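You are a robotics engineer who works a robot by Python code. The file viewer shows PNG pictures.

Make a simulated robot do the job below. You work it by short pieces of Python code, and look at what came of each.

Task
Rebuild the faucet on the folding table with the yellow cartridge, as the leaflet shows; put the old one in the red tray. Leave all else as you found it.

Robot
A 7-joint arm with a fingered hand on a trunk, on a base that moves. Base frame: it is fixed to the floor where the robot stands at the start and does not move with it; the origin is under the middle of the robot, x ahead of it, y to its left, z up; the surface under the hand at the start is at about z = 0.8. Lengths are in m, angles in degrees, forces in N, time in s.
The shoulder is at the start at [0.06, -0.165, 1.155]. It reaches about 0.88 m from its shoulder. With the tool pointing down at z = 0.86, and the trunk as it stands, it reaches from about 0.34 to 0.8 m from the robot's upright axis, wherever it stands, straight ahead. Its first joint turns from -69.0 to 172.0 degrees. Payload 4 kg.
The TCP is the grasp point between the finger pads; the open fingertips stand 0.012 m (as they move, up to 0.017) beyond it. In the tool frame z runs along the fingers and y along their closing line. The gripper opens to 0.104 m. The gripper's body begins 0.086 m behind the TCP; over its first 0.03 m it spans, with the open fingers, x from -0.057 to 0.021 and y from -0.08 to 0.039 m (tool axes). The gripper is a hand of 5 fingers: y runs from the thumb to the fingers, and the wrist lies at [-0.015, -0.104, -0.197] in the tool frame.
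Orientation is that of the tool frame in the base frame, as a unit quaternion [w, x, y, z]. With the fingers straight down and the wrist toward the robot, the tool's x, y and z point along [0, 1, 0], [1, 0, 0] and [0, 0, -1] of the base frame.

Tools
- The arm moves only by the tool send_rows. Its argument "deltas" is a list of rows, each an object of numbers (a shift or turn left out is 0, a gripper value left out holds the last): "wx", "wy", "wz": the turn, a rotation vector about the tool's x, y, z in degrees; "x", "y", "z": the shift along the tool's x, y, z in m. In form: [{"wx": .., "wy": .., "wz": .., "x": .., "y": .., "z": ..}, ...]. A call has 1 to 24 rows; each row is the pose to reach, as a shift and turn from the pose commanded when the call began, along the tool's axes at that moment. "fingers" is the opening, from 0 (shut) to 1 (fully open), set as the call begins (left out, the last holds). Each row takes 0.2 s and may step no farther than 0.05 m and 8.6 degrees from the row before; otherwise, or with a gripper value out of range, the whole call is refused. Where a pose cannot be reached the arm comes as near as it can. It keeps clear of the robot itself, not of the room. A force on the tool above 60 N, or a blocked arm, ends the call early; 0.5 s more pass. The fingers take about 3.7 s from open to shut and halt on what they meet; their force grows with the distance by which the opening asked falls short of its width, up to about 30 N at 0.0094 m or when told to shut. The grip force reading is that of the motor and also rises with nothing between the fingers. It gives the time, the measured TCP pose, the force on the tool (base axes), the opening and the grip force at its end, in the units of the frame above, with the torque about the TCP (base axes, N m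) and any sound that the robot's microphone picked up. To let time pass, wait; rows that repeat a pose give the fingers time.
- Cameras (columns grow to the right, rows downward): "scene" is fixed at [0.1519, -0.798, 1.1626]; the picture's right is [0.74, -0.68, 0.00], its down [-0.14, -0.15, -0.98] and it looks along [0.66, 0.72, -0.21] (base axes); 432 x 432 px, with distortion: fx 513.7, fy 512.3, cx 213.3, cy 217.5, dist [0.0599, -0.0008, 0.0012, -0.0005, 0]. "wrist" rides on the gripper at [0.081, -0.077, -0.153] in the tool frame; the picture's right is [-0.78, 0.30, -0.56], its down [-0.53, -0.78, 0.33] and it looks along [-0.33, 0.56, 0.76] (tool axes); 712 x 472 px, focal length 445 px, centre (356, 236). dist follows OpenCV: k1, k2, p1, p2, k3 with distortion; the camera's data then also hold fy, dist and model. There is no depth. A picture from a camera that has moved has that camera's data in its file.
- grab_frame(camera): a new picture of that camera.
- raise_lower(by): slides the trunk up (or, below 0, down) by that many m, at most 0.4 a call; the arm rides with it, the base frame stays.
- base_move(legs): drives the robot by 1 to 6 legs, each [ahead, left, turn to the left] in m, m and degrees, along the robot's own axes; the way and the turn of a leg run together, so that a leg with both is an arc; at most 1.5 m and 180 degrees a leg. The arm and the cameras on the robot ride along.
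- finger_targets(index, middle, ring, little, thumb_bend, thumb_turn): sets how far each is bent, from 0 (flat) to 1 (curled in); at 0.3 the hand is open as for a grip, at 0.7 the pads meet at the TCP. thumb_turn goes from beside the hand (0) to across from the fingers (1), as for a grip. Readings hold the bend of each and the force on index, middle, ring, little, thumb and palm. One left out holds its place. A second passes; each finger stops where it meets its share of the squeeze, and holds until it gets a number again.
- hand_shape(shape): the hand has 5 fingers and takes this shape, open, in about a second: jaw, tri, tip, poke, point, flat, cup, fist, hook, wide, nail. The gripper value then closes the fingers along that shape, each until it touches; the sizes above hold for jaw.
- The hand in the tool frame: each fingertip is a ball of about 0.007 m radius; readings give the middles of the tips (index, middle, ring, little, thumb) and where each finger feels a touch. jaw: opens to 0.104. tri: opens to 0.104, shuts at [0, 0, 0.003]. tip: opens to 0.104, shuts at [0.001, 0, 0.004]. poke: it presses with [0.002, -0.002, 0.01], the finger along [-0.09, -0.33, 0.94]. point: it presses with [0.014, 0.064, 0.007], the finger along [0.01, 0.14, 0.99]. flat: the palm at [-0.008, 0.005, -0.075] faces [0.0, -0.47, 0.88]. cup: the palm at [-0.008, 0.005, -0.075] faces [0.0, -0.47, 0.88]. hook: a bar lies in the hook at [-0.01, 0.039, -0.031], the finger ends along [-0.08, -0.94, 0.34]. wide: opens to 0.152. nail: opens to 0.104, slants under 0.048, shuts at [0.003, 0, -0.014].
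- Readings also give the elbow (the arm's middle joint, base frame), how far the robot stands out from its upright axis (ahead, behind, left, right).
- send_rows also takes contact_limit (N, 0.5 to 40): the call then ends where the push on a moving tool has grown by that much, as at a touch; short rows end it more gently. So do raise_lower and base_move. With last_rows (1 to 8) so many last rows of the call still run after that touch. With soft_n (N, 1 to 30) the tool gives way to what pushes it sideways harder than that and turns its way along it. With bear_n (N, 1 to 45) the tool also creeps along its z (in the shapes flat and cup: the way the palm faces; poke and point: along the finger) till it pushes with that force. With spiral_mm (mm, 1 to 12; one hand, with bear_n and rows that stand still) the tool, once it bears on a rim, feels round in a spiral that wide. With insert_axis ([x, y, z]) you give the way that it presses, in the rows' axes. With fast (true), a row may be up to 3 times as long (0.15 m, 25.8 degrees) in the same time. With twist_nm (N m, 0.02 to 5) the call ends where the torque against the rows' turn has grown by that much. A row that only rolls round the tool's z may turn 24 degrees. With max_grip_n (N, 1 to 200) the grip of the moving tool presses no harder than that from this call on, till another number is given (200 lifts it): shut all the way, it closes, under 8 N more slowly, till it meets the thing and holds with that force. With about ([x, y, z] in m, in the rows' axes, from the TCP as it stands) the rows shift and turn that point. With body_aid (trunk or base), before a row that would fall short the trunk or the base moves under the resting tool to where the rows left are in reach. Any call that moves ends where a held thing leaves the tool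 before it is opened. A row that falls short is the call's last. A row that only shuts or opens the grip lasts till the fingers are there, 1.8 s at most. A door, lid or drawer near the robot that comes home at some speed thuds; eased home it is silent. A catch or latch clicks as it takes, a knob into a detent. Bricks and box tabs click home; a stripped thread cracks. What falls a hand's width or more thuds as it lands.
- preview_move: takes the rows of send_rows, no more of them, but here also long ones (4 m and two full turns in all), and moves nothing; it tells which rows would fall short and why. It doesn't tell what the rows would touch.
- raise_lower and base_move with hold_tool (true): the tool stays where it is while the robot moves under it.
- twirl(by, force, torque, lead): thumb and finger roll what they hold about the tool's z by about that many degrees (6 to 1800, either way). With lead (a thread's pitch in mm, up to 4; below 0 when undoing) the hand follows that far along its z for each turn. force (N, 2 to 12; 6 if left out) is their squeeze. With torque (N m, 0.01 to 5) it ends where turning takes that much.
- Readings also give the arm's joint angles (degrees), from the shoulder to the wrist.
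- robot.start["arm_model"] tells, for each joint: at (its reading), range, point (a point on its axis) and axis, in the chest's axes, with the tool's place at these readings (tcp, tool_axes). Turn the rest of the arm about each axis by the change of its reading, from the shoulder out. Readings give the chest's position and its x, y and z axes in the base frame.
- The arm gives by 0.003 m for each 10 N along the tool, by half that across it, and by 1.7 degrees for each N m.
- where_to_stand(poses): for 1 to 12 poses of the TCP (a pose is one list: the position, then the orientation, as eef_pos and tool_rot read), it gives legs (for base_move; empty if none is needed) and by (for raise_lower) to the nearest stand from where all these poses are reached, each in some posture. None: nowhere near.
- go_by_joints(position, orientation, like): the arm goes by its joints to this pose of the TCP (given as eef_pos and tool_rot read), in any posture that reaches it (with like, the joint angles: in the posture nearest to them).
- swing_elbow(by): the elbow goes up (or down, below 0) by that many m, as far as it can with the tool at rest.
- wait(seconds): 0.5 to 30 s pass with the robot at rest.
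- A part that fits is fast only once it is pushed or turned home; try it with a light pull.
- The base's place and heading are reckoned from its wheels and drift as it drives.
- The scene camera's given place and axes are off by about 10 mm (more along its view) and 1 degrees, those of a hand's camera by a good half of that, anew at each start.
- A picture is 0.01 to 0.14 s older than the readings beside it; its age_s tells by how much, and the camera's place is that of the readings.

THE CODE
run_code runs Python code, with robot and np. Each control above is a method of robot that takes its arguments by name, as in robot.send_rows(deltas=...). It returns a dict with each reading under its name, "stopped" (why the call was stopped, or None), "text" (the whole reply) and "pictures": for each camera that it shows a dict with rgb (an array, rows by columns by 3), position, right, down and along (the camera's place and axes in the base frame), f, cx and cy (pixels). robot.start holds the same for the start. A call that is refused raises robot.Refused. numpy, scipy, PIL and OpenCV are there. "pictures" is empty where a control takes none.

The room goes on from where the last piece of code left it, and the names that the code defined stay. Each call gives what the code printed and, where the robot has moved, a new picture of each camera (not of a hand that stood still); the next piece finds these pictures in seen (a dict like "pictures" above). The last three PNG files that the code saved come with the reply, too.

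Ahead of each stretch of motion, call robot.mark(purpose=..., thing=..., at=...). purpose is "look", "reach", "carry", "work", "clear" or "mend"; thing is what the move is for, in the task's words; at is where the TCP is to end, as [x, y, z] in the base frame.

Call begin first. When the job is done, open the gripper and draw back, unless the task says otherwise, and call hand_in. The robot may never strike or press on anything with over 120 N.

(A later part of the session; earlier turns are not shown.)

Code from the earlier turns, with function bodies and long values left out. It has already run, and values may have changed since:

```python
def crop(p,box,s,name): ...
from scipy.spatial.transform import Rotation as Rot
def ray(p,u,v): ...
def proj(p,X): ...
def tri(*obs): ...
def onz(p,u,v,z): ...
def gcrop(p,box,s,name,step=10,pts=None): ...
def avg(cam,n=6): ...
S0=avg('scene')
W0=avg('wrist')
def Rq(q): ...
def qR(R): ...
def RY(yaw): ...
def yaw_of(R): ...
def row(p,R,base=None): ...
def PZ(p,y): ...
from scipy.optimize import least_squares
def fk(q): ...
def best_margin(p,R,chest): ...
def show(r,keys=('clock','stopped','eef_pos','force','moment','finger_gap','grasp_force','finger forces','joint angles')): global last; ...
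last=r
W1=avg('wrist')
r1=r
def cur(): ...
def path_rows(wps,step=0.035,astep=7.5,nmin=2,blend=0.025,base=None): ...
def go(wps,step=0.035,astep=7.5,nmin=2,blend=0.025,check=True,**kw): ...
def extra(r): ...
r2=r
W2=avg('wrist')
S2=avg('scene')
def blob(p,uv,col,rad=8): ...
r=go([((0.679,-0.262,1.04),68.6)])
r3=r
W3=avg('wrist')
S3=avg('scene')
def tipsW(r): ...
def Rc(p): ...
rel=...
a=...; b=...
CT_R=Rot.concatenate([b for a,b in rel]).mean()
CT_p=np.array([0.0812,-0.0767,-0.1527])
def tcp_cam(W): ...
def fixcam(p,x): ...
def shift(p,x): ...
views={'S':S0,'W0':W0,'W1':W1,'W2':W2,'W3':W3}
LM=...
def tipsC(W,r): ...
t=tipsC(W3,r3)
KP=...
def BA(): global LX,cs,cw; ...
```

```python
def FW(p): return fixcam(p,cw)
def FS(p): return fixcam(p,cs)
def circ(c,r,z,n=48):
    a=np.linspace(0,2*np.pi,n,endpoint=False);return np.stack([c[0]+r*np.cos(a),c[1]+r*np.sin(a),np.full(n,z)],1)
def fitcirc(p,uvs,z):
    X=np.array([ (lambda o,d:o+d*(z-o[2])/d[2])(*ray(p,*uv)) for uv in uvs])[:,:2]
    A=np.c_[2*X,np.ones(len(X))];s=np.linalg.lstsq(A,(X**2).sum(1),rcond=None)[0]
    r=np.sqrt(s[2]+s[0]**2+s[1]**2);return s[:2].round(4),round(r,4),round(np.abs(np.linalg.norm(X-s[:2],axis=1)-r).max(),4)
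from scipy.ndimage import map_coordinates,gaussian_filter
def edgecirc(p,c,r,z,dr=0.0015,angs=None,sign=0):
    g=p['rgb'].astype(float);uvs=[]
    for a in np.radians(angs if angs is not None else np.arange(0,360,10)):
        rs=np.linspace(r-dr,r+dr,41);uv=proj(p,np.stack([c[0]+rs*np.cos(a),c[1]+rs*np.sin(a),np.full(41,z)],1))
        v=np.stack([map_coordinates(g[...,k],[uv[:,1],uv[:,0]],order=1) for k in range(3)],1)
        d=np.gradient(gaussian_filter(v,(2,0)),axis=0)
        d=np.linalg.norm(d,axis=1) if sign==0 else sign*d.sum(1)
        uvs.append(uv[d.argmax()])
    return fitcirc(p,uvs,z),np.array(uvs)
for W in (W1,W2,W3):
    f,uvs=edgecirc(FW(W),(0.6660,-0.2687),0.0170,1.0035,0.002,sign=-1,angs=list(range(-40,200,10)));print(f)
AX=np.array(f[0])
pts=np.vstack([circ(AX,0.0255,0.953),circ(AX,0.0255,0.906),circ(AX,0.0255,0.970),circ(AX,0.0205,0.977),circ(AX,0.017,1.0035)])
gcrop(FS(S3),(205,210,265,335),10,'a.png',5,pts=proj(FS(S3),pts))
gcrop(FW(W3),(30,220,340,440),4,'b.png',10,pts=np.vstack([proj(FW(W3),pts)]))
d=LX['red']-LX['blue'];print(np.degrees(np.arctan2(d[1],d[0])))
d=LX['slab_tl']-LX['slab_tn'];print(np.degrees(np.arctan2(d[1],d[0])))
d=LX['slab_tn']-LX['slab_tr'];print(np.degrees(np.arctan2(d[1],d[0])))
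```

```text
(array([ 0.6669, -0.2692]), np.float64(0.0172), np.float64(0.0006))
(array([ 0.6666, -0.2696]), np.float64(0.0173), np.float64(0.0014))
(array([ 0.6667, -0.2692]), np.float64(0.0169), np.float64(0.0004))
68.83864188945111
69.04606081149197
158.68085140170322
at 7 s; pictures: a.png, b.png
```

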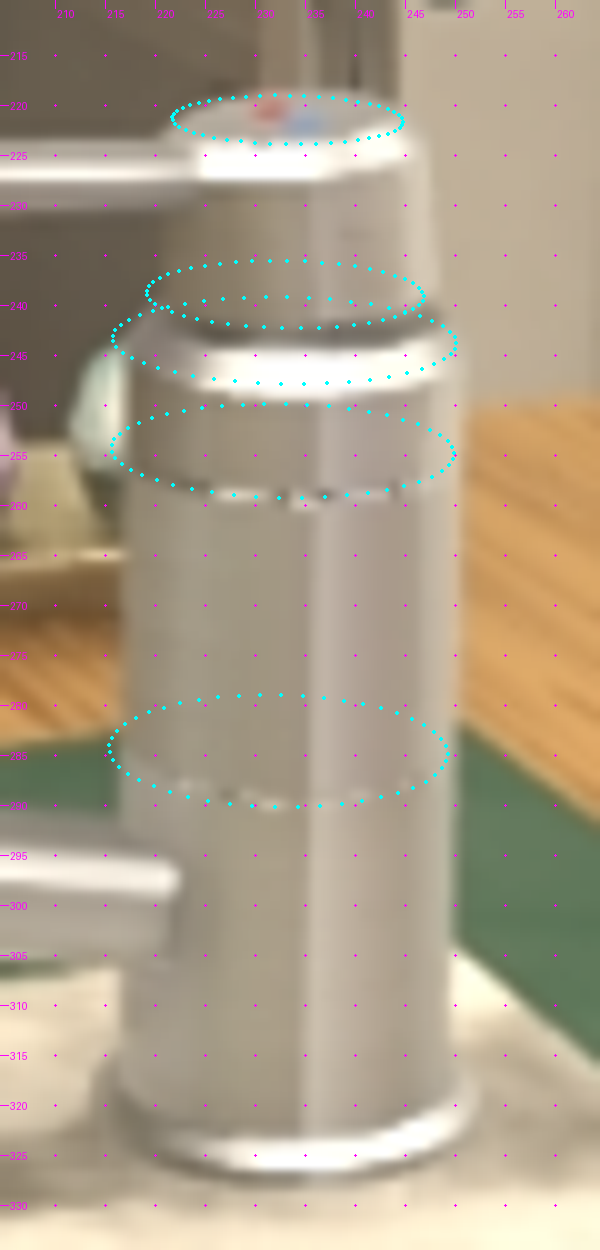

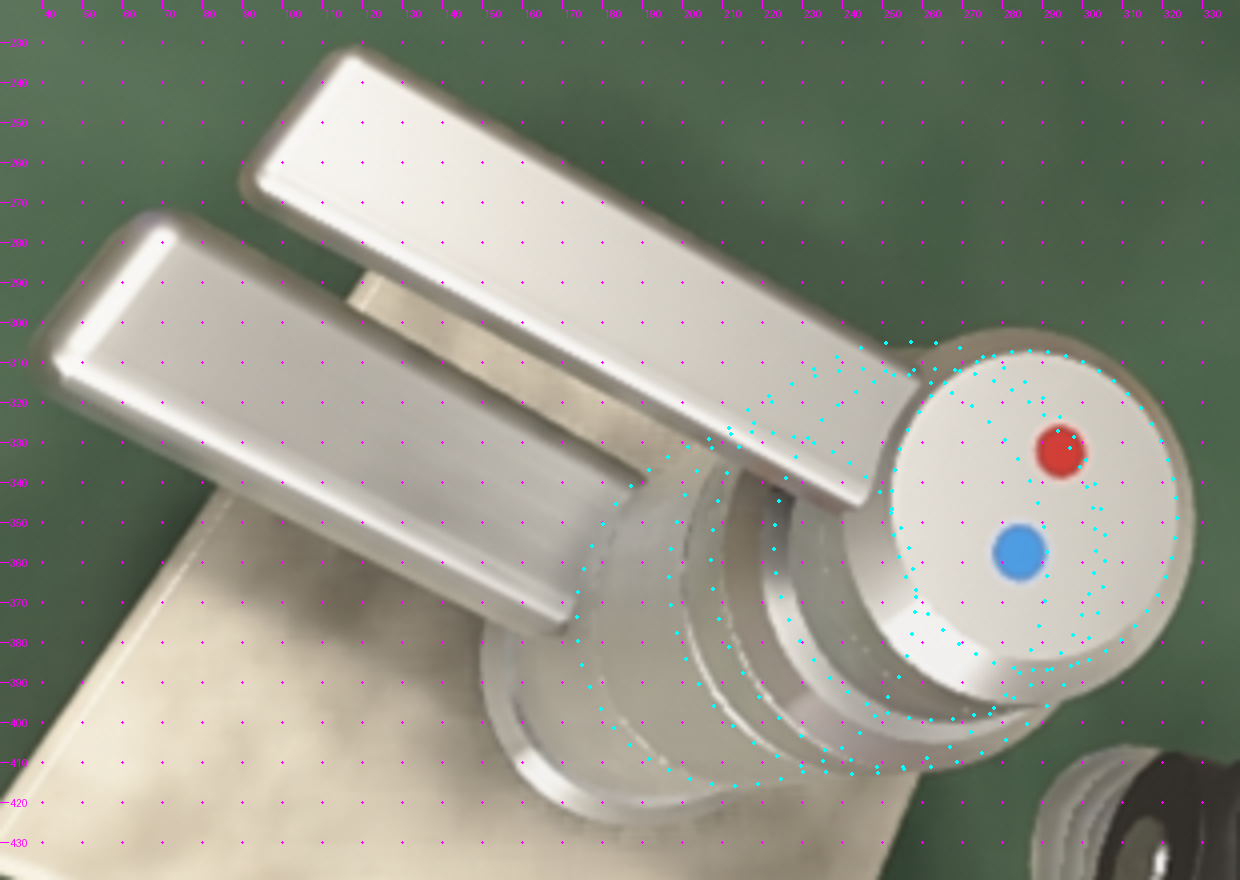

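```python
AX=np.array([0.6678,-0.2696]);YF=68.8
def sync():
    """use the resting pose (from the hand camera's place) as the present pose"""
    global last
    W=robot.grab_frame(camera='wrist')['pictures']['wrist'];p,R=tcp_cam(W)
    last=dict(last);last['eef_pos']=list(p);last['tool_rot']=qR(R)
    print('tcp',p.round(4),round(yaw_of(R),2),R.as_matrix()[:2,2].round(4));return p,R
def grip(f,n=1,**kw):
    r=robot.send_rows(deltas=[{}]*n,fingers=f,**kw);show(r);extra(r);print(r['fingertips']);return r
sync()
robot.mark(purpose='reach',thing='faucet lever',at=[0.6672,-0.2694,0.992])
go([((0.6672,-0.2694,1.02),YF),((0.6672,-0.2694,0.992),YF)],step=0.015,blend=0.008,fingers=0.56)
sync()
W4=avg('wrist');S4=avg('scene');r4=last
gcrop(FS(S4),(200,190,280,270),12,'a.png',5,pts=proj(FS(S4),tipsW(r4)))
print(proj(FW(W4),[LX['red'],LX['blue']]))
```

```text
tcp [ 0.6778 -0.2624  1.0388] 68.49 [0.0021 0.0068]
{'clock': 8.3, 'stopped': None, 'eef_pos': [0.667, -0.2713, 0.9927], 'force': [0.2, -0.3, 0.1], 'moment': [0.02, -0.02, -0.01], 'finger_gap': 0.0571, 'grasp_force': 0.0, 'finger forces': [0.0, 0.1, 0.1, 0.1, 0.2, 0.0], 'joint angles': [-50.9, 121.2, 41.8, 95.7, 139.2, -51.0, -56.9]} yaw 68.4 zaxis [-0.0007 -0.0039]
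  > joints allow a turn about the tool's z of: [50.0, -90.0]
tcp [ 0.667  -0.2702  0.9926] 68.57 [-0.0001 -0.0051]
[[375.44911061 294.14434113]
 [366.65114569 321.96217244]]
at 8 s; pictures: scene, wrist, a.png
```

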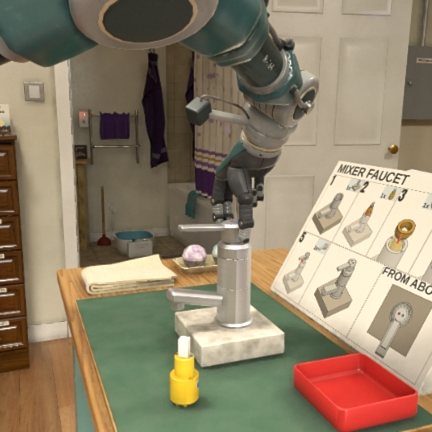

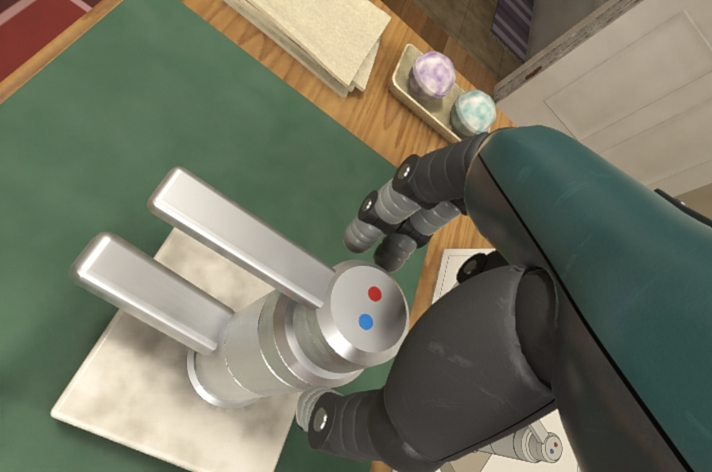

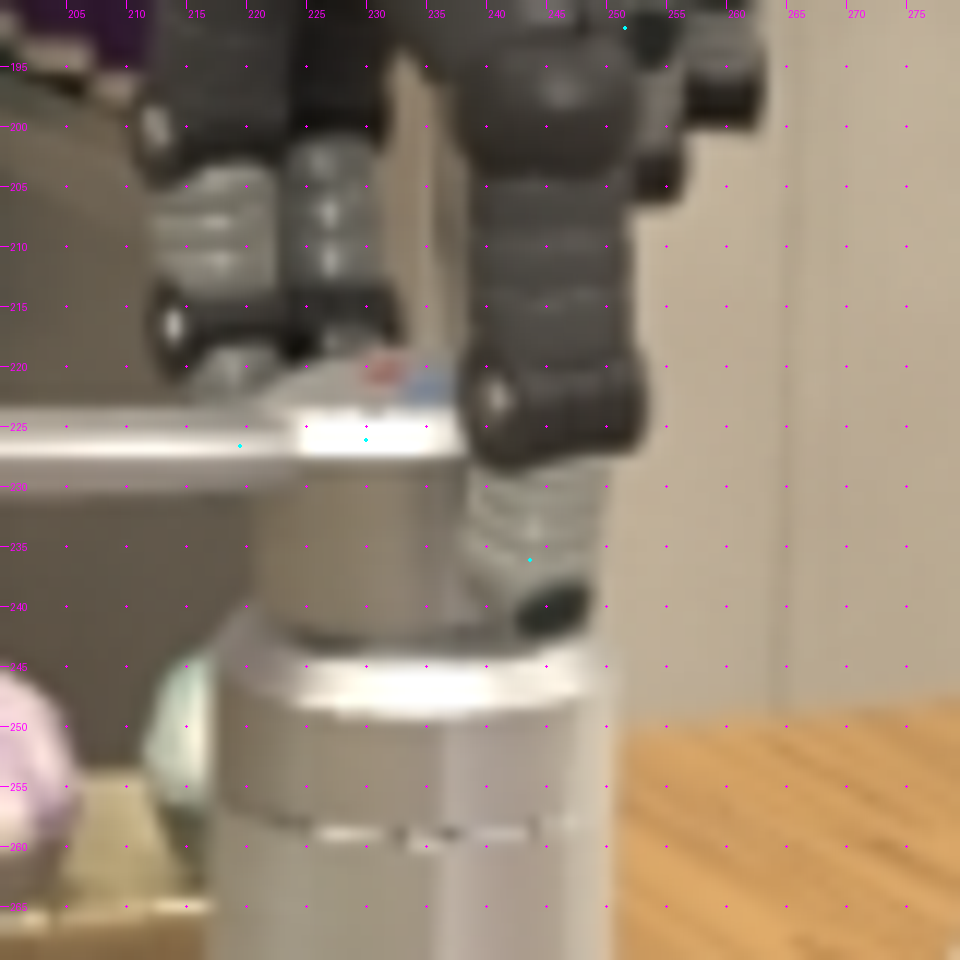

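```python
views['W4']=W4;LM['red']['W4']=blob(W4,(375,294),'r',13);LM['blue']['W4']=blob(W4,(366,322),'b',13);print(LM['red']['W4'],LM['blue']['W4'])
r=grip(0,max_grip_n=18)
pL,RL=sync()
W5=avg('wrist');r5=last
print(blob(W5,(375,294),'r',13),blob(W5,(366,322),'b',13))
def relrows(ds,base=None):
    R=(base or cur())[1]
    return [dict(zip('xyz',map(float,R.inv().apply(d)))) for d in ds]
def rel(ds,**kw):
    r=robot.send_rows(deltas=relrows(ds),**kw);show(r);extra(r);return r
robot.mark(purpose='work',thing='faucet lever',at=[0.667,-0.27,1.005])
r=rel([(0,0,0.003*i) for i in range(1,5)],contact_limit=20)
```

```text
(np.float64(374.27), np.float64(293.35)) (np.float64(365.45), np.float64(321.36))
{'clock': 10.2, 'stopped': None, 'eef_pos': [0.6673, -0.2712, 0.9928], 'force': [-0.6, 0.1, 1.1], 'moment': [0.0, 0.01, 0.0], 'finger_gap': 0.0326, 'grasp_force': 18.0, 'finger forces': [8.9, 8.5, 0.1, 0.1, 17.1, 0.1], 'joint angles': [-50.9, 121.2, 41.8, 95.7, 139.2, -50.9, -56.9]} yaw 68.4 zaxis [-0.0007 -0.0039]
  > mean force: [-0.02, 0.21, 0.04]
  > touch: [[0.0071, 0.0198, 0.0039], [-0.009, 0.0188, 0.0034], -, -, [-0.0006, -0.0204, 0.0039]]
  > joints allow a turn about the tool's z of: [50.0, -90.0]
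[[0.0082, 0.0231, 0.0037], [-0.009, 0.0235, 0.004], [-0.0246, -0.0073, -0.0606], [-0.0361, -0.0067, -0.0676], [0.0012, -0.0247, 0.0026]]
tcp [ 0.6673 -0.27    0.9926] 68.57 [ 0.0004 -0.0049]
(np.float64(374.12), np.float64(296.47)) (np.float64(365.12), np.float64(324.48))
{'clock': 11.4, 'stopped': None, 'eef_pos': [0.6666, -0.2714, 1.0034], 'force': [-0.1, 0.3, -0.9], 'moment': [-0.05, -0.02, 0.03], 'finger_gap': 0.0326, 'grasp_force': 18.3, 'finger forces': [8.8, 8.6, 0.0, 0.0, 17.3, 0.0], 'joint angles': [-49.6, 121.2, 42.0, 95.7, 139.2, -52.1, -56.0]} yaw 68.4 zaxis [ 0.0012 -0.0043]
  > touch: [[0.0074, 0.0192, 0.0045], [-0.0091, 0.0188, 0.0043], -, -, [0.0005, -0.0201, 0.0029]]
  > joints allow a turn about the tool's z of: [50.0, -90.0]
at 11 s; pictures: scene, wrist
```

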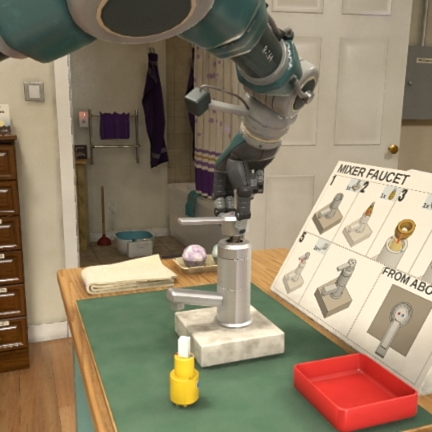

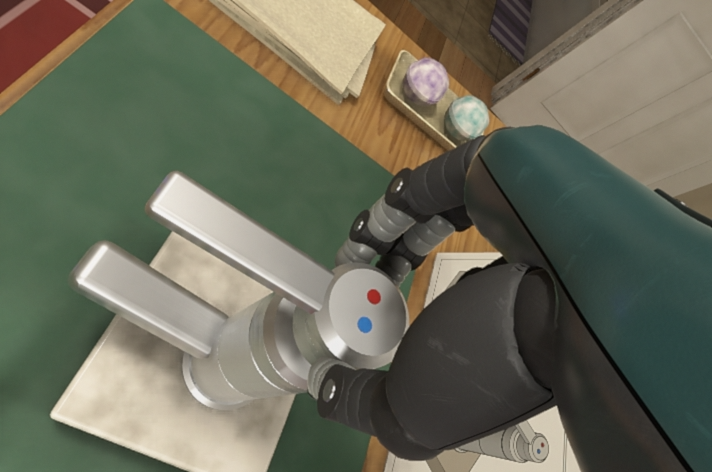

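```python
p,R=sync()
SL=np.array([0.725,-0.085]);YL=35
robot.mark(purpose='carry',thing='faucet lever',at=[*SL,0.832])
go([((p[0],p[1],1.045),YF),((*SL,1.0),YL+5),((*SL,0.842),YL)],step=0.035,blend=0.02)
sync()
W6=avg('wrist');S6=avg('scene')
r=rel([(0,0,-0.002*i) for i in range(1,10)],contact_limit=2.5)
pLs,RLs=sync()
W7=avg('wrist')
print(blob(W6,(375,294),'r',13),blob(W6,(366,322),'b',13),blob(W7,(375,294),'r',13),blob(W7,(366,322),'b',13))
gcrop(FS(S6),(200,205,270,275),14,'a.png',5)
```

```text
tcp [ 0.6675 -0.2708  1.0037] 68.46 [ 0.0006 -0.0043]
PREVIEW would fall short: row 11, 12, 13 (row 11: joint 1, 2 at its end (1 is at the shoulder); short by 0.019 m and 1.0 degrees; another posture of the arm reaches the last pose; with body_aid the robot looks for a place from which the rows are in reach)
fingertips at the last pose, as now bent (base frame): [[0.737, -0.065, 0.838], [0.747, -0.079, 0.838], [0.734, -0.109, 0.908], [0.739, -0.118, 0.912], [0.702, -0.099, 0.839]]
Traceback (most recent call last):
  File "code15", line 5, in <module>
    go([((p[0],p[1],1.045),YF),((*SL,1.0),YL+5),((*SL,0.842),YL)],step=0.035,blend=0.02)
    ~~^^^^^^^^^^^^^^^^^^^^^^^^^^^^^^^^^^^^^^^^^^^^^^^^^^^^^^^^^^^^^^^^^^^^^^^^^^^^^^^^^^
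  File "code8", line 24, in go
    if not t.startswith('every row'): print('PREVIEW',t); raise RuntimeError('short')
                                                          ^^^^^^^^^^^^^^^^^^^^^^^^^^^
RuntimeError: short
at 11 s; pictures: scene, wrist
```

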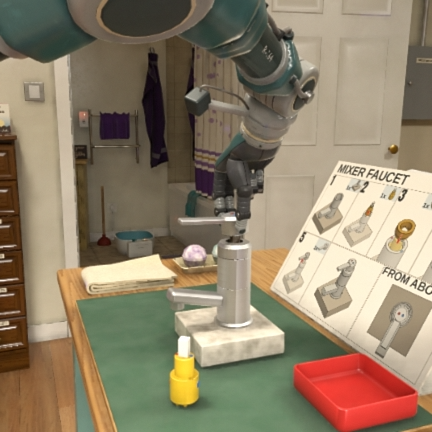

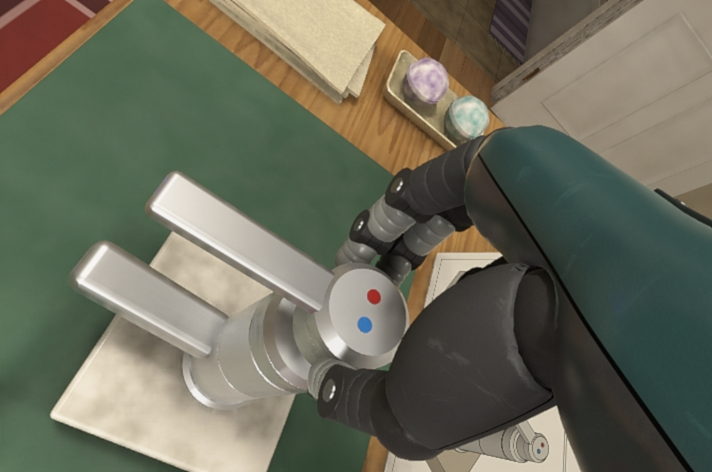

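```python
for sp in [(0.70,-0.10),(0.66,-0.10),(0.62,-0.10),(0.55,-0.13),(0.51,-0.19),(0.50,-0.265),(0.55,-0.43),(0.47,-0.43),(0.585,-0.385)]:
  for y in (0,20,45,68):
    rows=path_rows([((p[0],p[1],1.045),YF),((*sp,1.0),y),((*sp,0.822),y)],0.035,7.5,2,0.02)
    print(sp,y,robot.preview_move(deltas=rows)['text'].split('\n')[0][:110])
```

```text
(0.7, -0.1) 0 would fall short: row 14, 15, 16, 17 (row 14: joint 1, 2 at its end (1 is at the shoulder); short by 0.02 m an
(0.7, -0.1) 20 would fall short: row 12, 13, 14 (row 12: joint 1, 2 at its end (1 is at the shoulder); short by 0.009 m and 0
(0.7, -0.1) 45 would fall short: row 12, 13 (row 12: joint 1, 2 at its end (1 is at the shoulder); short by 0.028 m and 0.0 d
(0.7, -0.1) 68 would fall short: row 11, 12, 13 (row 11: joint 1, 2 at its end (1 is at the shoulder); short by 0.016 m and 0
(0.66, -0.1) 0 would fall short: row 15, 16, 17 (row 15: joint 1, 2 at its end (1 is at the shoulder); short by 0.029 m and 0
(0.66, -0.1) 20 would fall short: row 13, 14 (row 13: joint 1, 2 at its end (1 is at the shoulder); short by 0.019 m and 0.0 d
(0.66, -0.1) 45 would fall short: row 13 (row 13: joint 1, 2 at its end (1 is at the shoulder); short by 0.017 m and 0.0 degre
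(0.66, -0.1) 68 would fall short: row 12, 13 (row 12: joint 1, 2 at its end (1 is at the shoulder); short by 0.01 m and 0.0 de
(0.62, -0.1) 0 would fall short: row 15, 16, 17 (row 15: joint 1, 2 at its end (1 is at the shoulder); short by 0.013 m and 0
(0.62, -0.1) 20 would fall short: row 13, 14 (row 13: joint 1, 2 at its end (1 is at the shoulder); short by 0.004 m and 0.0 d
(0.62, -0.1) 45 every row is in reach
(0.62, -0.1) 68 every row is in reach
(0.55, -0.13) 0 would fall short: row 16, 17 (row 16: joint 1, 2 at its end (1 is at the shoulder); short by 0.004 m and 0.0 d
(0.55, -0.13) 20 every row is in reach
(0.55, -0.13) 45 every row is in reach
(0.55, -0.13) 68 every row is in reach
(0.51, -0.19) 0 would fall short: row 10, 11, 12, 13, 14, 15, 16, 17 (row 10: joint 4 at its end (1 is at the shoulder); short
(0.51, -0.19) 20 would fall short: row 8, 9, 10, 11, 12, 13, 14 (row 8: joint 4 at its end (1 is at the shoulder); short by 0.0
(0.51, -0.19) 45 every row is in reach
(0.51, -0.19) 68 every row is in reach
(0.5, -0.265) 0 would fall short: row 11, 12, 13, 14, 15, 16, 17 (row 11: joint 4 at its end (1 is at the shoulder); short by 
(0.5, -0.265) 20 would fall short: row 9, 10, 11 (row 9: joint 4 at its end (1 is at the shoulder); short by 0.01 m and 1.0 deg
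(0.5, -0.265) 45 every row is in reach
(0.5, -0.265) 68 every row is in reach
(0.55, -0.43) 0 every row is in reach
(0.55, -0.43) 20 every row is in reach
(0.55, -0.43) 45 every row is in reach
(0.55, -0.43) 68 every row is in reach
(0.47, -0.43) 0 every row is in reach
(0.47, -0.43) 20 every row is in reach
(0.47, -0.43) 45 every row is in reach
(0.47, -0.43) 68 every row is in reach
(0.585, -0.385) 0 every row is in reach
(0.585, -0.385) 20 every row is in reach
(0.585, -0.385) 45 every row is in reach
(0.585, -0.385) 68 every row is in reach
at 11 s; pictures: scene, wrist
```

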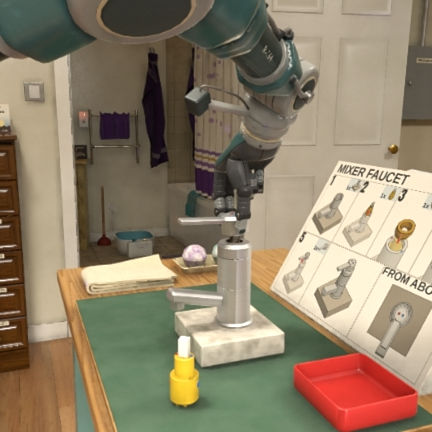

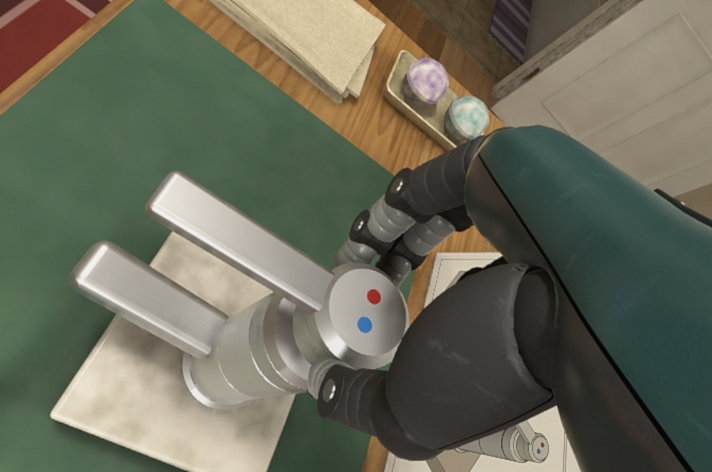

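```python
SL=np.array([0.607,-0.105]);YL=55
robot.mark(purpose='carry',thing='faucet lever',at=[*SL,0.832])
go([((p[0],p[1],1.045),YF),((*SL,1.0),YL),((*SL,0.842),YL)],step=0.035,blend=0.02)
sync()
W6=avg('wrist');S6=avg('scene')
r=rel([(0,0,-0.002*i) for i in range(1,10)],contact_limit=2.5)
pLs,RLs=sync()
W7=avg('wrist')
print(blob(W6,(375,294),'r',13),blob(W6,(366,322),'b',13),blob(W7,(375,294),'r',13),blob(W7,(366,322),'b',13))
gcrop(FS(S6),(200,205,270,275),14,'a.png',5)
```

```text
{'clock': 14.4, 'stopped': None, 'eef_pos': [0.6037, -0.1023, 0.844], 'force': [-0.6, -0.9, -0.7], 'moment': [-0.03, -0.02, 0.0], 'finger_gap': 0.0316, 'grasp_force': 17.9, 'finger forces': [8.8, 8.8, 0.0, 0.0, 17.3, 0.1], 'joint angles': [-67.6, 139.3, 38.4, 117.4, 59.5, -16.5, 40.1]} yaw 55.3 zaxis [-0.005  -0.0026]
  > touch: [[0.0079, 0.0178, 0.004], [-0.0086, 0.0186, 0.0031], -, -, [-0.0006, -0.0207, 0.003]]
  > joints allow a turn about the tool's z of: [0.0, 0.0]
tcp [ 0.6054 -0.1029  0.8432] 55.36 [-0.0036 -0.0012]
{'clock': 16.6, 'stopped': "stopped in row 9: the force on the tool changed by as much as was asked; the commanded pose now lies on the row's line, as far along as the tool got", 'eef_pos': [0.6049, -0.1064, 0.8308], 'force': [0.1, -0.1, 0.2], 'moment': [-0.02, 0.01, 0.0], 'finger_gap': 0.0316, 'grasp_force': 18.3, 'finger forces': [9.7, 8.3, 0.0, 0.0, 17.6, 0.0], 'joint angles': [-67.3, 141.7, 35.0, 116.4, 51.4, -13.4, 48.9]} yaw 55.3 zaxis [-0.005  -0.0026]
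  > touch: [[0.0073, 0.0184, 0.0037], [-0.008, 0.0197, 0.004], -, -, [-0.0005, -0.0211, 0.0029]]
  > joints allow a turn about the tool's z of: [0.0, 0.0]
  > stopped in row 9: the force on the tool changed by as much as was asked; the commanded pose now lies on the row's line, as far along as the tool got
tcp [ 0.6062 -0.1054  0.8301] 55.33 [-0.0043 -0.0006]
(np.float64(373.42), np.float64(297.63)) (np.float64(365.22), np.float64(326.37)) (np.float64(373.84), np.float64(297.72)) (np.float64(365.07), np.float64(326.06))
at 17 s; pictures: scene, wrist, a.png
```

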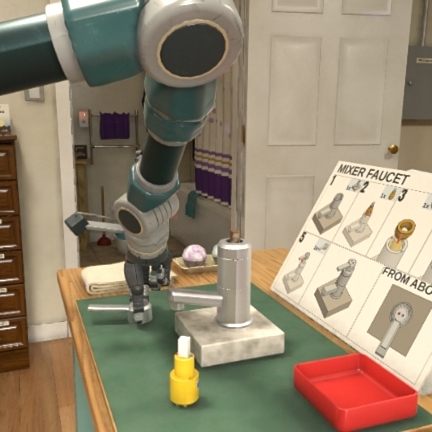

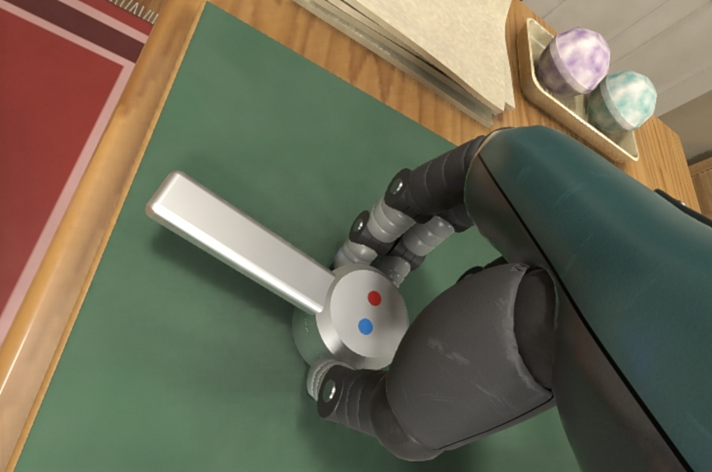

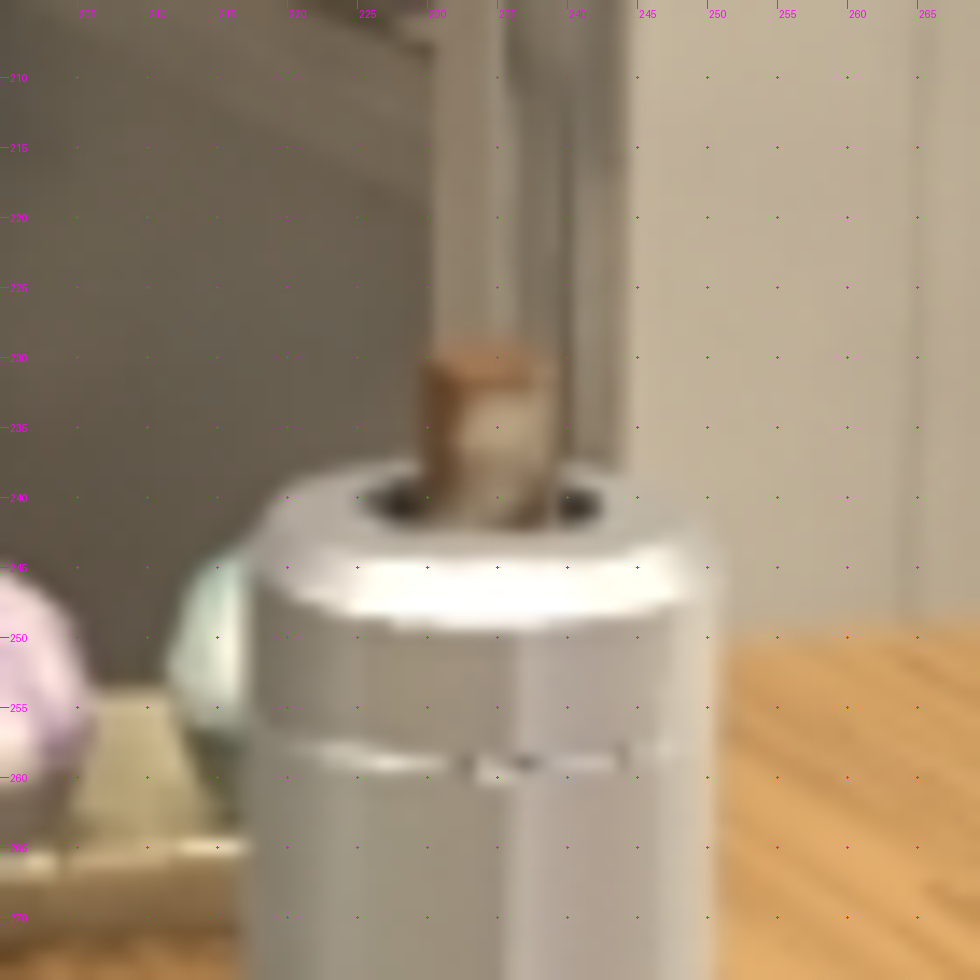

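```python
robot.mark(purpose='clear',thing='faucet lever',at=[*pLs[:2],0.88])
r=grip(0.65)
W8=avg('wrist');p8,R8=sync()
print(blob(W8,(375,297),'r',16),blob(W8,(366,326),'b',16))
robot.mark(purpose='reach',thing='chrome cap',at=[*AX,0.9665])
YC=35
go([((*pLs[:2],0.90),YL),((pLs[0]+0.005,pLs[1]-0.015,1.03),YL-8),((*AX,1.03),YC),((*AX,1.01),YC)],step=0.035,blend=0.02)
sync()
W9=avg('wrist');S9=avg('scene');r9=last
pts=np.vstack([circ(AX,0.0255,0.953),circ(AX,0.0255,0.906),circ(AX,0.0125,0.975),circ(AX,0.022,0.975)])
gcrop(FW(W9),(190,270,400,450),6,'b.png',10,pts=np.vstack([proj(FW(W9),pts)]))
```

```text
{'clock': 18.3, 'stopped': None, 'eef_pos': [0.604, -0.1052, 0.8306], 'force': [0.5, 0.2, -0.6], 'moment': [-0.01, -0.04, 0.01], 'finger_gap': 0.0683, 'grasp_force': 0.0, 'finger forces': [0.0, 0.1, 0.0, 0.0, 0.0, 0.0], 'joint angles': [-67.5, 141.4, 35.3, 116.6, 51.0, -13.7, 49.0]} yaw 55.4 zaxis [-0.0063 -0.0001]
  > mean force: [0.31, 0.04, 0.14]
  > joints allow a turn about the tool's z of: [0.0, 0.0]
[[0.0088, 0.0409, 0.0046], [-0.0093, 0.0403, 0.0042], [-0.0245, -0.0069, -0.0554], [-0.0354, -0.0078, -0.0626], [-0.0003, -0.0423, 0.0026]]
tcp [ 0.6061 -0.1041  0.8294] 55.37 [-0.0027 -0.0005]
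(np.float64(377.68), np.float64(301.82)) (np.float64(368.78), np.float64(329.64))
{'clock': 21.3, 'stopped': None, 'eef_pos': [0.6674, -0.2696, 1.0112], 'force': [-0.4, 0.2, -0.3], 'moment': [0.02, -0.02, 0.0], 'finger_gap': 0.0684, 'grasp_force': 0.1, 'finger forces': [0.1, 0.0, 0.1, 0.0, 0.1, 0.0], 'joint angles': [-38.3, 119.1, 33.6, 109.5, 109.3, -38.0, -0.9]} yaw 35.0 zaxis [ 0.0045 -0.0001]
  > joints allow a turn about the tool's z of: [160.0, -130.0]
tcp [ 0.6681 -0.2686  1.0116] 35.04 [ 0.0059 -0.001 ]
at 21 s; pictures: scene, wrist, b.png
```

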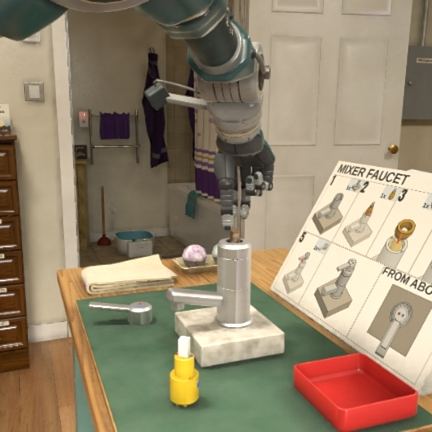

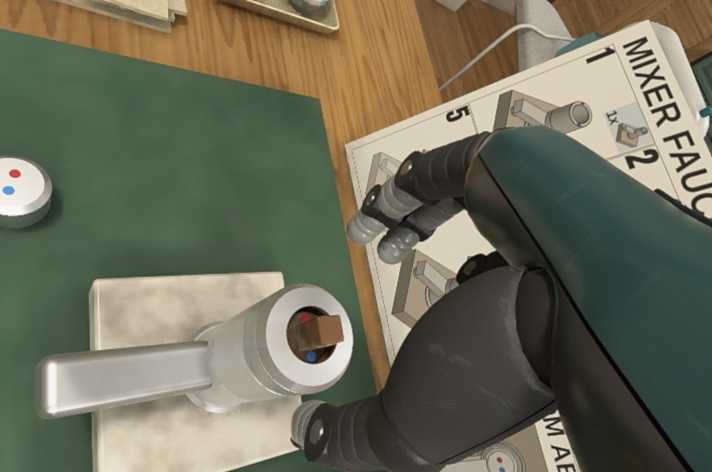

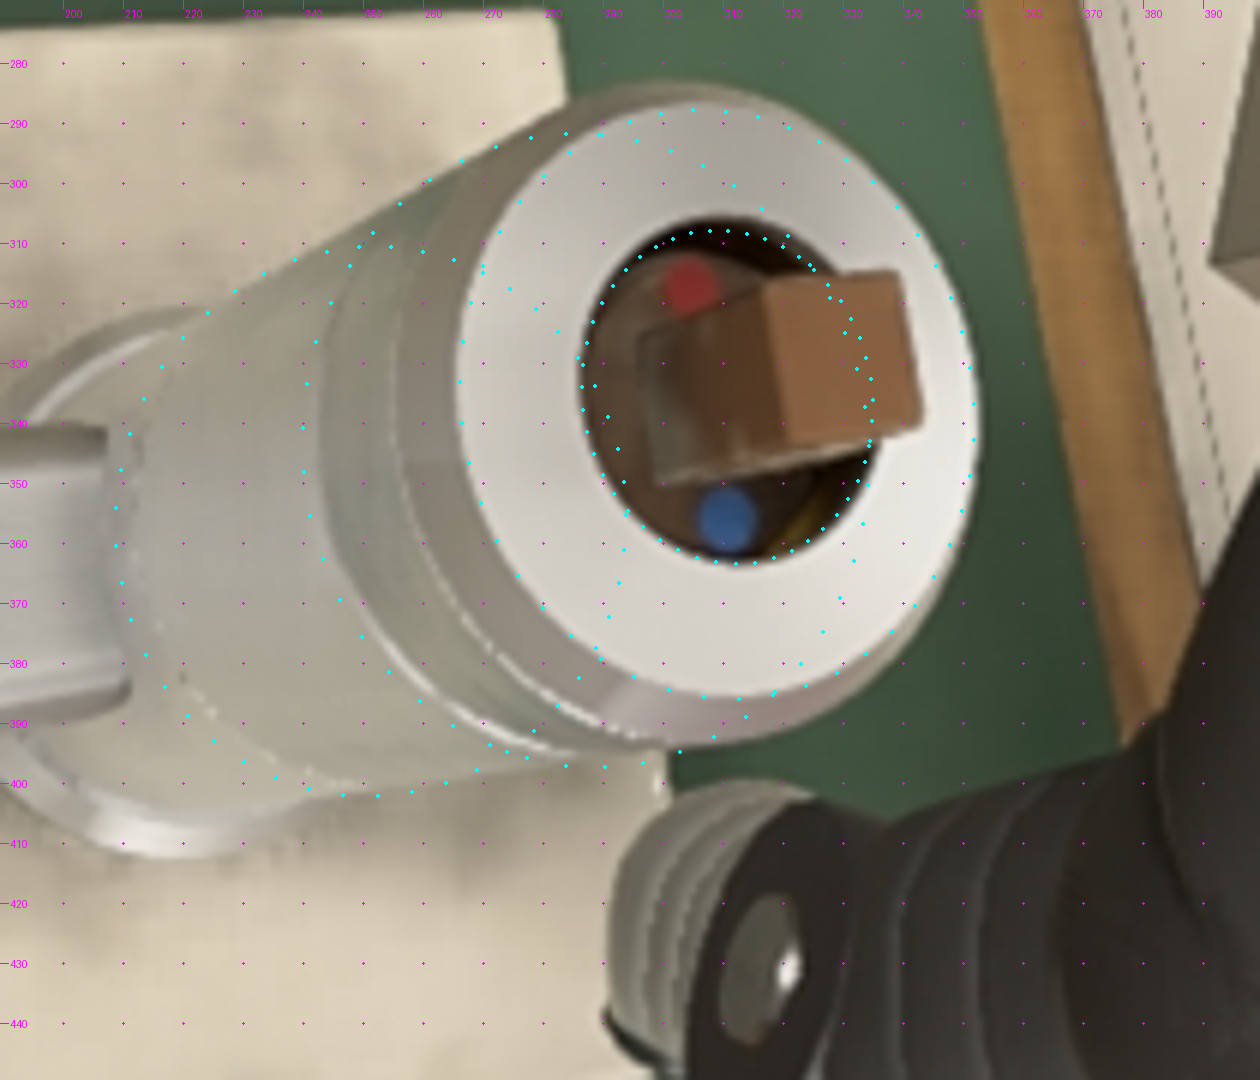

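```python
f,_=edgecirc(FW(W9),AX,0.022,0.975,0.0012,sign=-1);print(f)
print('stem top',tri((FW(W9),330.2,329.2),(FS(S6),234.3,230.3)))
print([onz(FW(W9),*uv,0.990) for uv in[(316.7,316.5),(339,314.5),(343.5,341),(321,344)]])
for z in(0.962,0.964,0.966,0.968):print(z,onz(FW(W9),304.3,317.3,z),onz(FW(W9),310.5,356.1,z))
AX=np.array([0.6680,-0.2694])
go([((*AX,0.9665),YC)],step=0.015,fingers=0.62)
sync()
r=grip(0,max_grip_n=16)
pC,RC=sync();W10=avg('wrist')
robot.mark(purpose='work',thing='chrome cap',at=[*AX,0.979])
r=rel([(0,0,0.003*i) for i in range(1,5)],contact_limit=12)
S11=avg('scene');gcrop(FS(S11),(200,205,270,275),14,'a.png',5)
```

```text
(array([ 0.6681, -0.2693]), np.float64(0.0223), np.float64(0.0008))
stem top (array([ 0.6686, -0.2699,  0.99  ]), [0.0001, 0.0001])
[array([ 0.6656, -0.2623,  0.99  ]), array([ 0.6762, -0.2666,  0.99  ]), array([ 0.6719, -0.2774,  0.99  ]), array([ 0.6614, -0.2731,  0.99  ])]
0.962 [ 0.6761 -0.2619  0.962 ] [ 0.6695 -0.2794  0.962 ]
0.964 [ 0.675  -0.2617  0.964 ] [ 0.6684 -0.279   0.964 ]
0.966 [ 0.6739 -0.2616  0.966 ] [ 0.6673 -0.2787  0.966 ]
0.968 [ 0.6727 -0.2614  0.968 ] [ 0.6663 -0.2784  0.968 ]
{'clock': 22.6, 'stopped': None, 'eef_pos': [0.6658, -0.271, 0.9646], 'force': [0.2, 0.3, 0.5], 'moment': [-0.04, -0.01, 0.02], 'finger_gap': 0.0653, 'grasp_force': 0.0, 'finger forces': [0.0, 0.0, 0.0, 0.0, 0.0, 0.0], 'joint angles': [-43.3, 119.3, 31.4, 109.7, 105.9, -31.9, -0.2]} yaw 35.1 zaxis [-0.0044  0.0045]
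  > joints allow a turn about the tool's z of: [10.0, -120.0]
tcp [ 0.6661 -0.2709  0.9646] 34.95 [-0.0045  0.005 ]
{'clock': 24.3, 'stopped': None, 'eef_pos': [0.6669, -0.271, 0.9654], 'force': [2.2, 1.1, 0.1], 'moment': [0.0, -0.03, 0.0], 'finger_gap': 0.043, 'grasp_force': 16.1, 'finger forces': [8.6, 8.3, 0.0, 0.0, 14.0, 0.0], 'joint angles': [-43.3, 119.3, 31.4, 109.8, 105.8, -31.8, -0.2]} yaw 35.1 zaxis [-0.0044  0.0045]
  > mean force: [0.77, 0.76, 0.11]
  > touch: [[0.0072, 0.0251, 0.004], [-0.0067, 0.0262, 0.0041], -, -, [0.0008, -0.0235, 0.0032]]
  > joints allow a turn about the tool's z of: [10.0, -120.0]
[[0.0091, 0.029, 0.0034], [-0.0089, 0.0298, 0.0035], [-0.0251, -0.007, -0.0603], [-0.0352, -0.0081, -0.0661], [0.0009, -0.0288, 0.003]]
tcp [ 0.6666 -0.2703  0.9647] 35.01 [-0.0035  0.0047]
{'clock': 25.8, 'stopped': None, 'eef_pos': [0.6646, -0.2713, 0.978], 'force': [-0.6, 0.5, -0.1], 'moment': [0.01, -0.02, 0.0], 'finger_gap': 0.0418, 'grasp_force': 16.2, 'finger forces': [8.3, 8.1, 0.0, 0.0, 15.6, 0.0], 'joint angles': [-41.8, 119.2, 31.9, 109.7, 107.0, -34.0, -0.6]} yaw 35.1 zaxis [-0.008   0.0019]
  > touch: [[0.0073, 0.0247, 0.0038], [-0.0085, 0.0252, 0.0037], -, -, [0.0003, -0.0239, 0.0029]]
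  > joints allow a turn about the tool's z of: [150.0, -120.0]
  > heard: pop
at 26 s; pictures: scene, wrist, a.png
```

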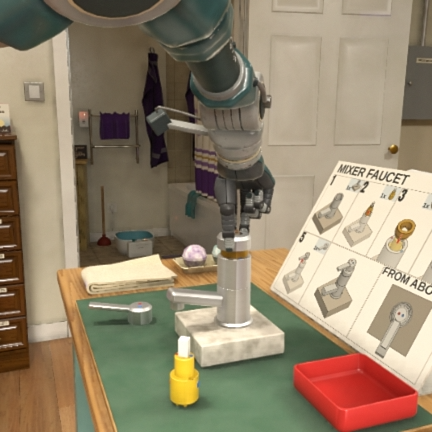

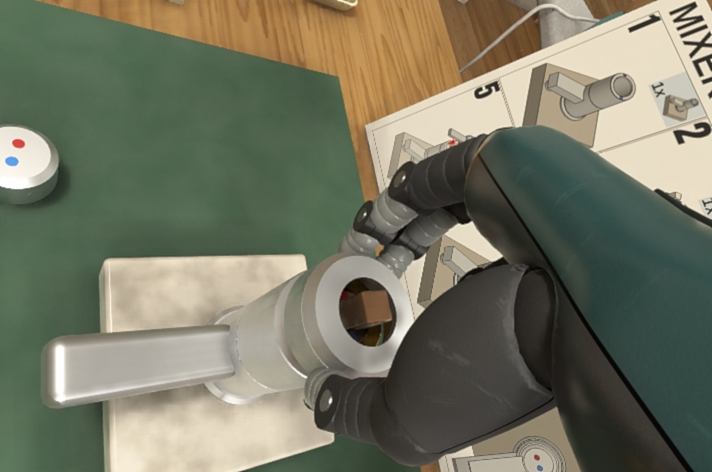

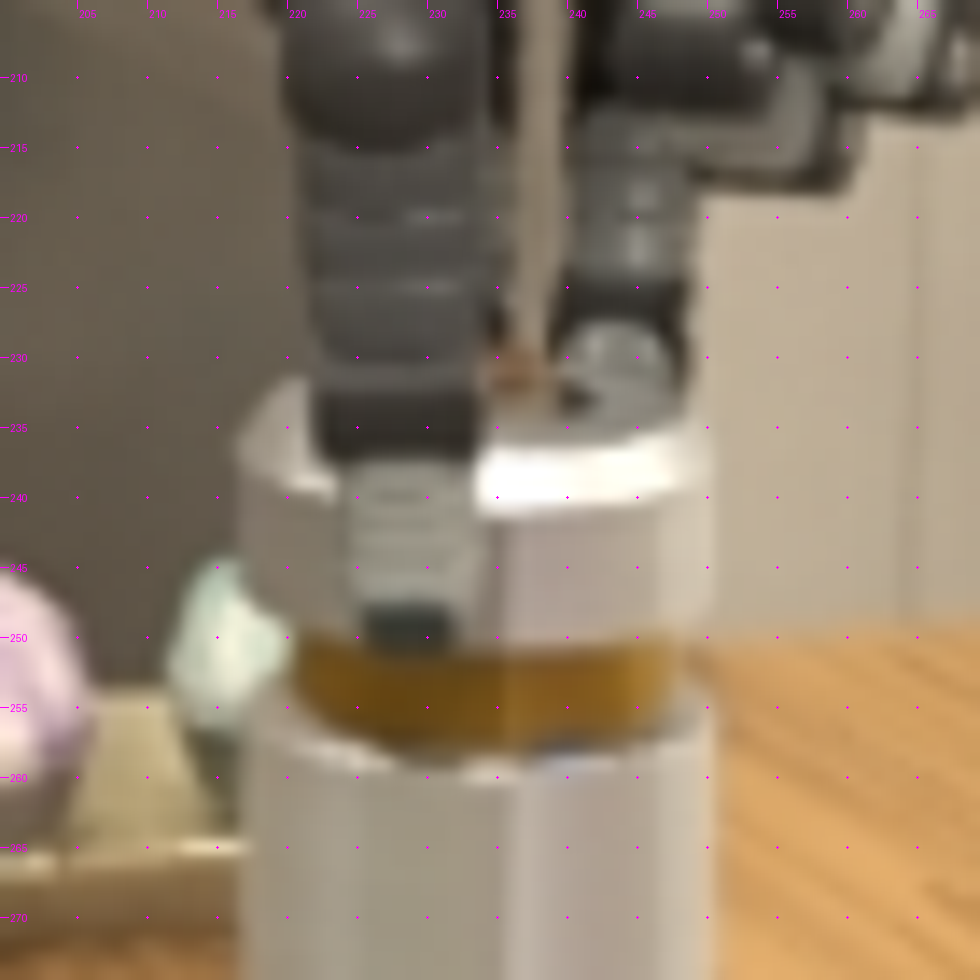

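```python
p,R=sync()
SC=np.array([0.556,-0.438])
robot.mark(purpose='carry',thing='chrome cap',at=[*SC,0.827])
go([((p[0]+0.001,p[1],1.035),YC),((*SC,1.0),YC),((*SC,0.838),YC)],step=0.035,blend=0.02)
sync()
W12=avg('wrist');S12=avg('scene')
r=rel([(0,0,-0.002*i) for i in range(1,10)],contact_limit=2.5)
pCs,RCs=sync()
gcrop(FS(S12),(200,205,270,275),14,'a.png',5)
```

```text
tcp [ 0.6666 -0.2714  0.9769] 34.99 [-0.0087  0.0014]
{'clock': 29.5, 'stopped': None, 'eef_pos': [0.5554, -0.4371, 0.8408], 'force': [-0.3, 0.3, -0.4], 'moment': [-0.02, -0.01, -0.01], 'finger_gap': 0.0418, 'grasp_force': 16.0, 'finger forces': [8.2, 8.0, 0.1, 0.0, 15.8, 0.0], 'joint angles': [-22.7, 63.0, 24.0, 106.4, 85.8, -64.2, -34.5]} yaw 35.1 zaxis [0.0001 0.0045]
  > touch: [[0.0071, 0.0251, 0.0039], [-0.0078, 0.0248, 0.0035], -, -, [0.0001, -0.0241, 0.0033]]
  > joints allow a turn about the tool's z of: [110.0, -160.0]
tcp [ 0.5561 -0.4381  0.8397] 35.03 [0.0014 0.0013]
{'clock': 31.8, 'stopped': "stopped in row 9: the force on the tool changed by as much as was asked; the commanded pose now lies on the row's line, as far along as the tool got", 'eef_pos': [0.5546, -0.439, 0.8255], 'force': [-1.0, 0.1, 0.6], 'moment': [-0.03, -0.04, -0.02], 'finger_gap': 0.0419, 'grasp_force': 16.2, 'finger forces': [8.3, 7.3, 0.0, 0.0, 15.5, 0.0], 'joint angles': [-22.4, 62.0, 22.2, 105.4, 85.0, -62.9, -35.8]} yaw 35.1 zaxis [0.0018 0.0036]
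  > touch: [[0.0068, 0.0237, 0.0042], [-0.0078, 0.0261, 0.0036], -, -, [-0.0005, -0.0251, 0.0029]]
  > joints allow a turn about the tool's z of: [110.0, -160.0]
  > stopped in row 9: the force on the tool changed by as much as was asked; the commanded pose now lies on the row's line, as far along as the tool got
tcp [ 0.5538 -0.4374  0.8252] 35.01 [0.0034 0.0014]
at 32 s; pictures: scene, wrist, a.png
```

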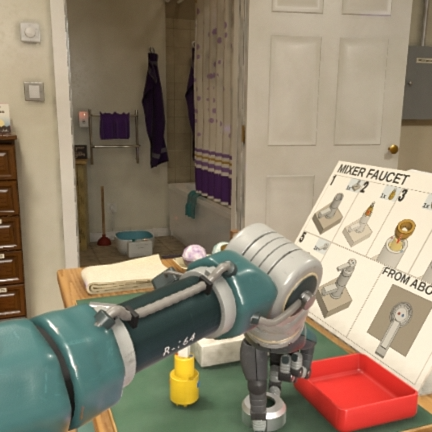

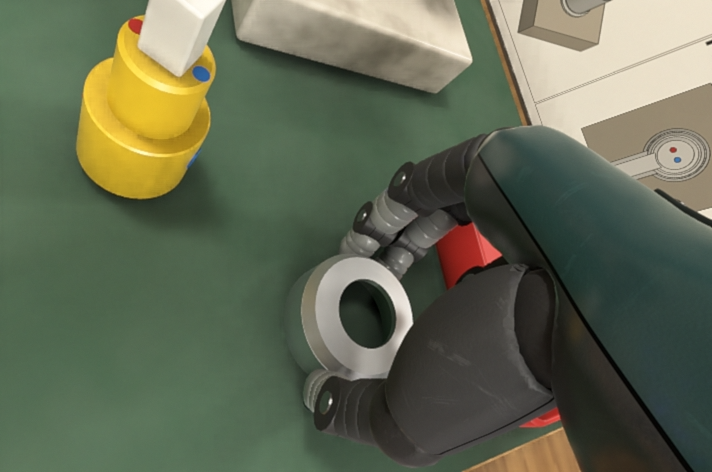

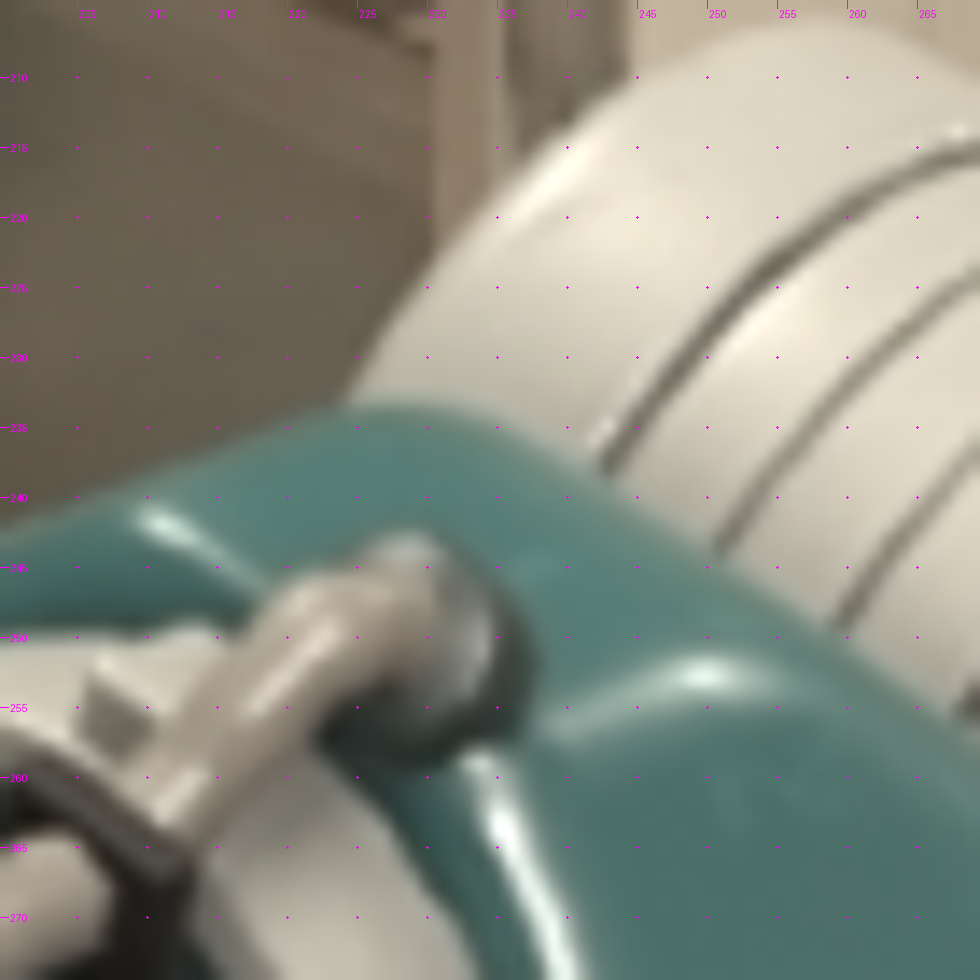

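```python
W13=avg('wrist');print(last['elbow'])
robot.mark(purpose='clear',thing='chrome cap',at=[*pCs[:2],0.88])
r=grip(0.6)
W14=avg('wrist');sync()
robot.mark(purpose='reach',thing='brass ring',at=[*AX,0.967])
YN=15
go([((*pCs[:2],0.90),YC),((pCs[0]+0.008,pCs[1]+0.012,1.03),YC-6),((*AX,1.03),YN),((*AX,1.012),YN)],step=0.035,blend=0.02)
sync()
W15=avg('wrist');S15=avg('scene');r15=last
pts=np.vstack([circ(AX,0.0255,0.953),circ(AX,0.021,0.968),circ(AX,0.014,0.968)])
gcrop(FW(W15),(220,270,380,420),7,'b.png',10,pts=np.vstack([proj(FW(W15),pts)]))
gcrop(FS(S15),(200,205,270,275),14,'a.png',5,pts=proj(FS(S15),pts))
```

```text
[0.1525, -0.5098, 1.0039]
{'clock': 33.3, 'stopped': None, 'eef_pos': [0.5548, -0.439, 0.8254], 'force': [0.2, -0.1, 0.0], 'moment': [0.0, 0.04, -0.03], 'finger_gap': 0.0635, 'grasp_force': 0.0, 'finger forces': [0.1, 0.0, 0.0, 0.0, 0.1, 0.0], 'joint angles': [-22.4, 62.0, 22.1, 105.4, 85.0, -62.8, -35.7]} yaw 35.1 zaxis [0.0001 0.0045]
  > mean force: [-0.12, 0.17, 0.25]
  > joints allow a turn about the tool's z of: [110.0, -160.0]
[[0.0094, 0.0376, 0.0041], [-0.0096, 0.0391, 0.0046], [-0.0257, -0.0068, -0.0579], [-0.0374, -0.0075, -0.0637], [-0.0005, -0.0404, 0.0035]]
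tcp [ 0.5541 -0.4375  0.8251] 35.0 [0.0029 0.0009]
{'clock': 36.6, 'stopped': None, 'eef_pos': [0.6701, -0.2689, 1.0099], 'force': [0.8, 0.9, -0.3], 'moment': [0.01, 0.02, -0.01], 'finger_gap': 0.0638, 'grasp_force': 0.0, 'finger forces': [0.0, 0.0, 0.0, 0.0, 0.0, 0.1], 'joint angles': [-36.2, 122.1, 31.5, 114.8, 86.9, -39.9, 38.7]} yaw 14.8 zaxis [-0.0028 -0.0004]
  > joints allow a turn about the tool's z of: [130.0, -140.0]
tcp [ 0.6715 -0.2688  1.0104] 14.84 [-0.0017  0.0005]
at 37 s; pictures: scene, wrist, b.png, a.png
```

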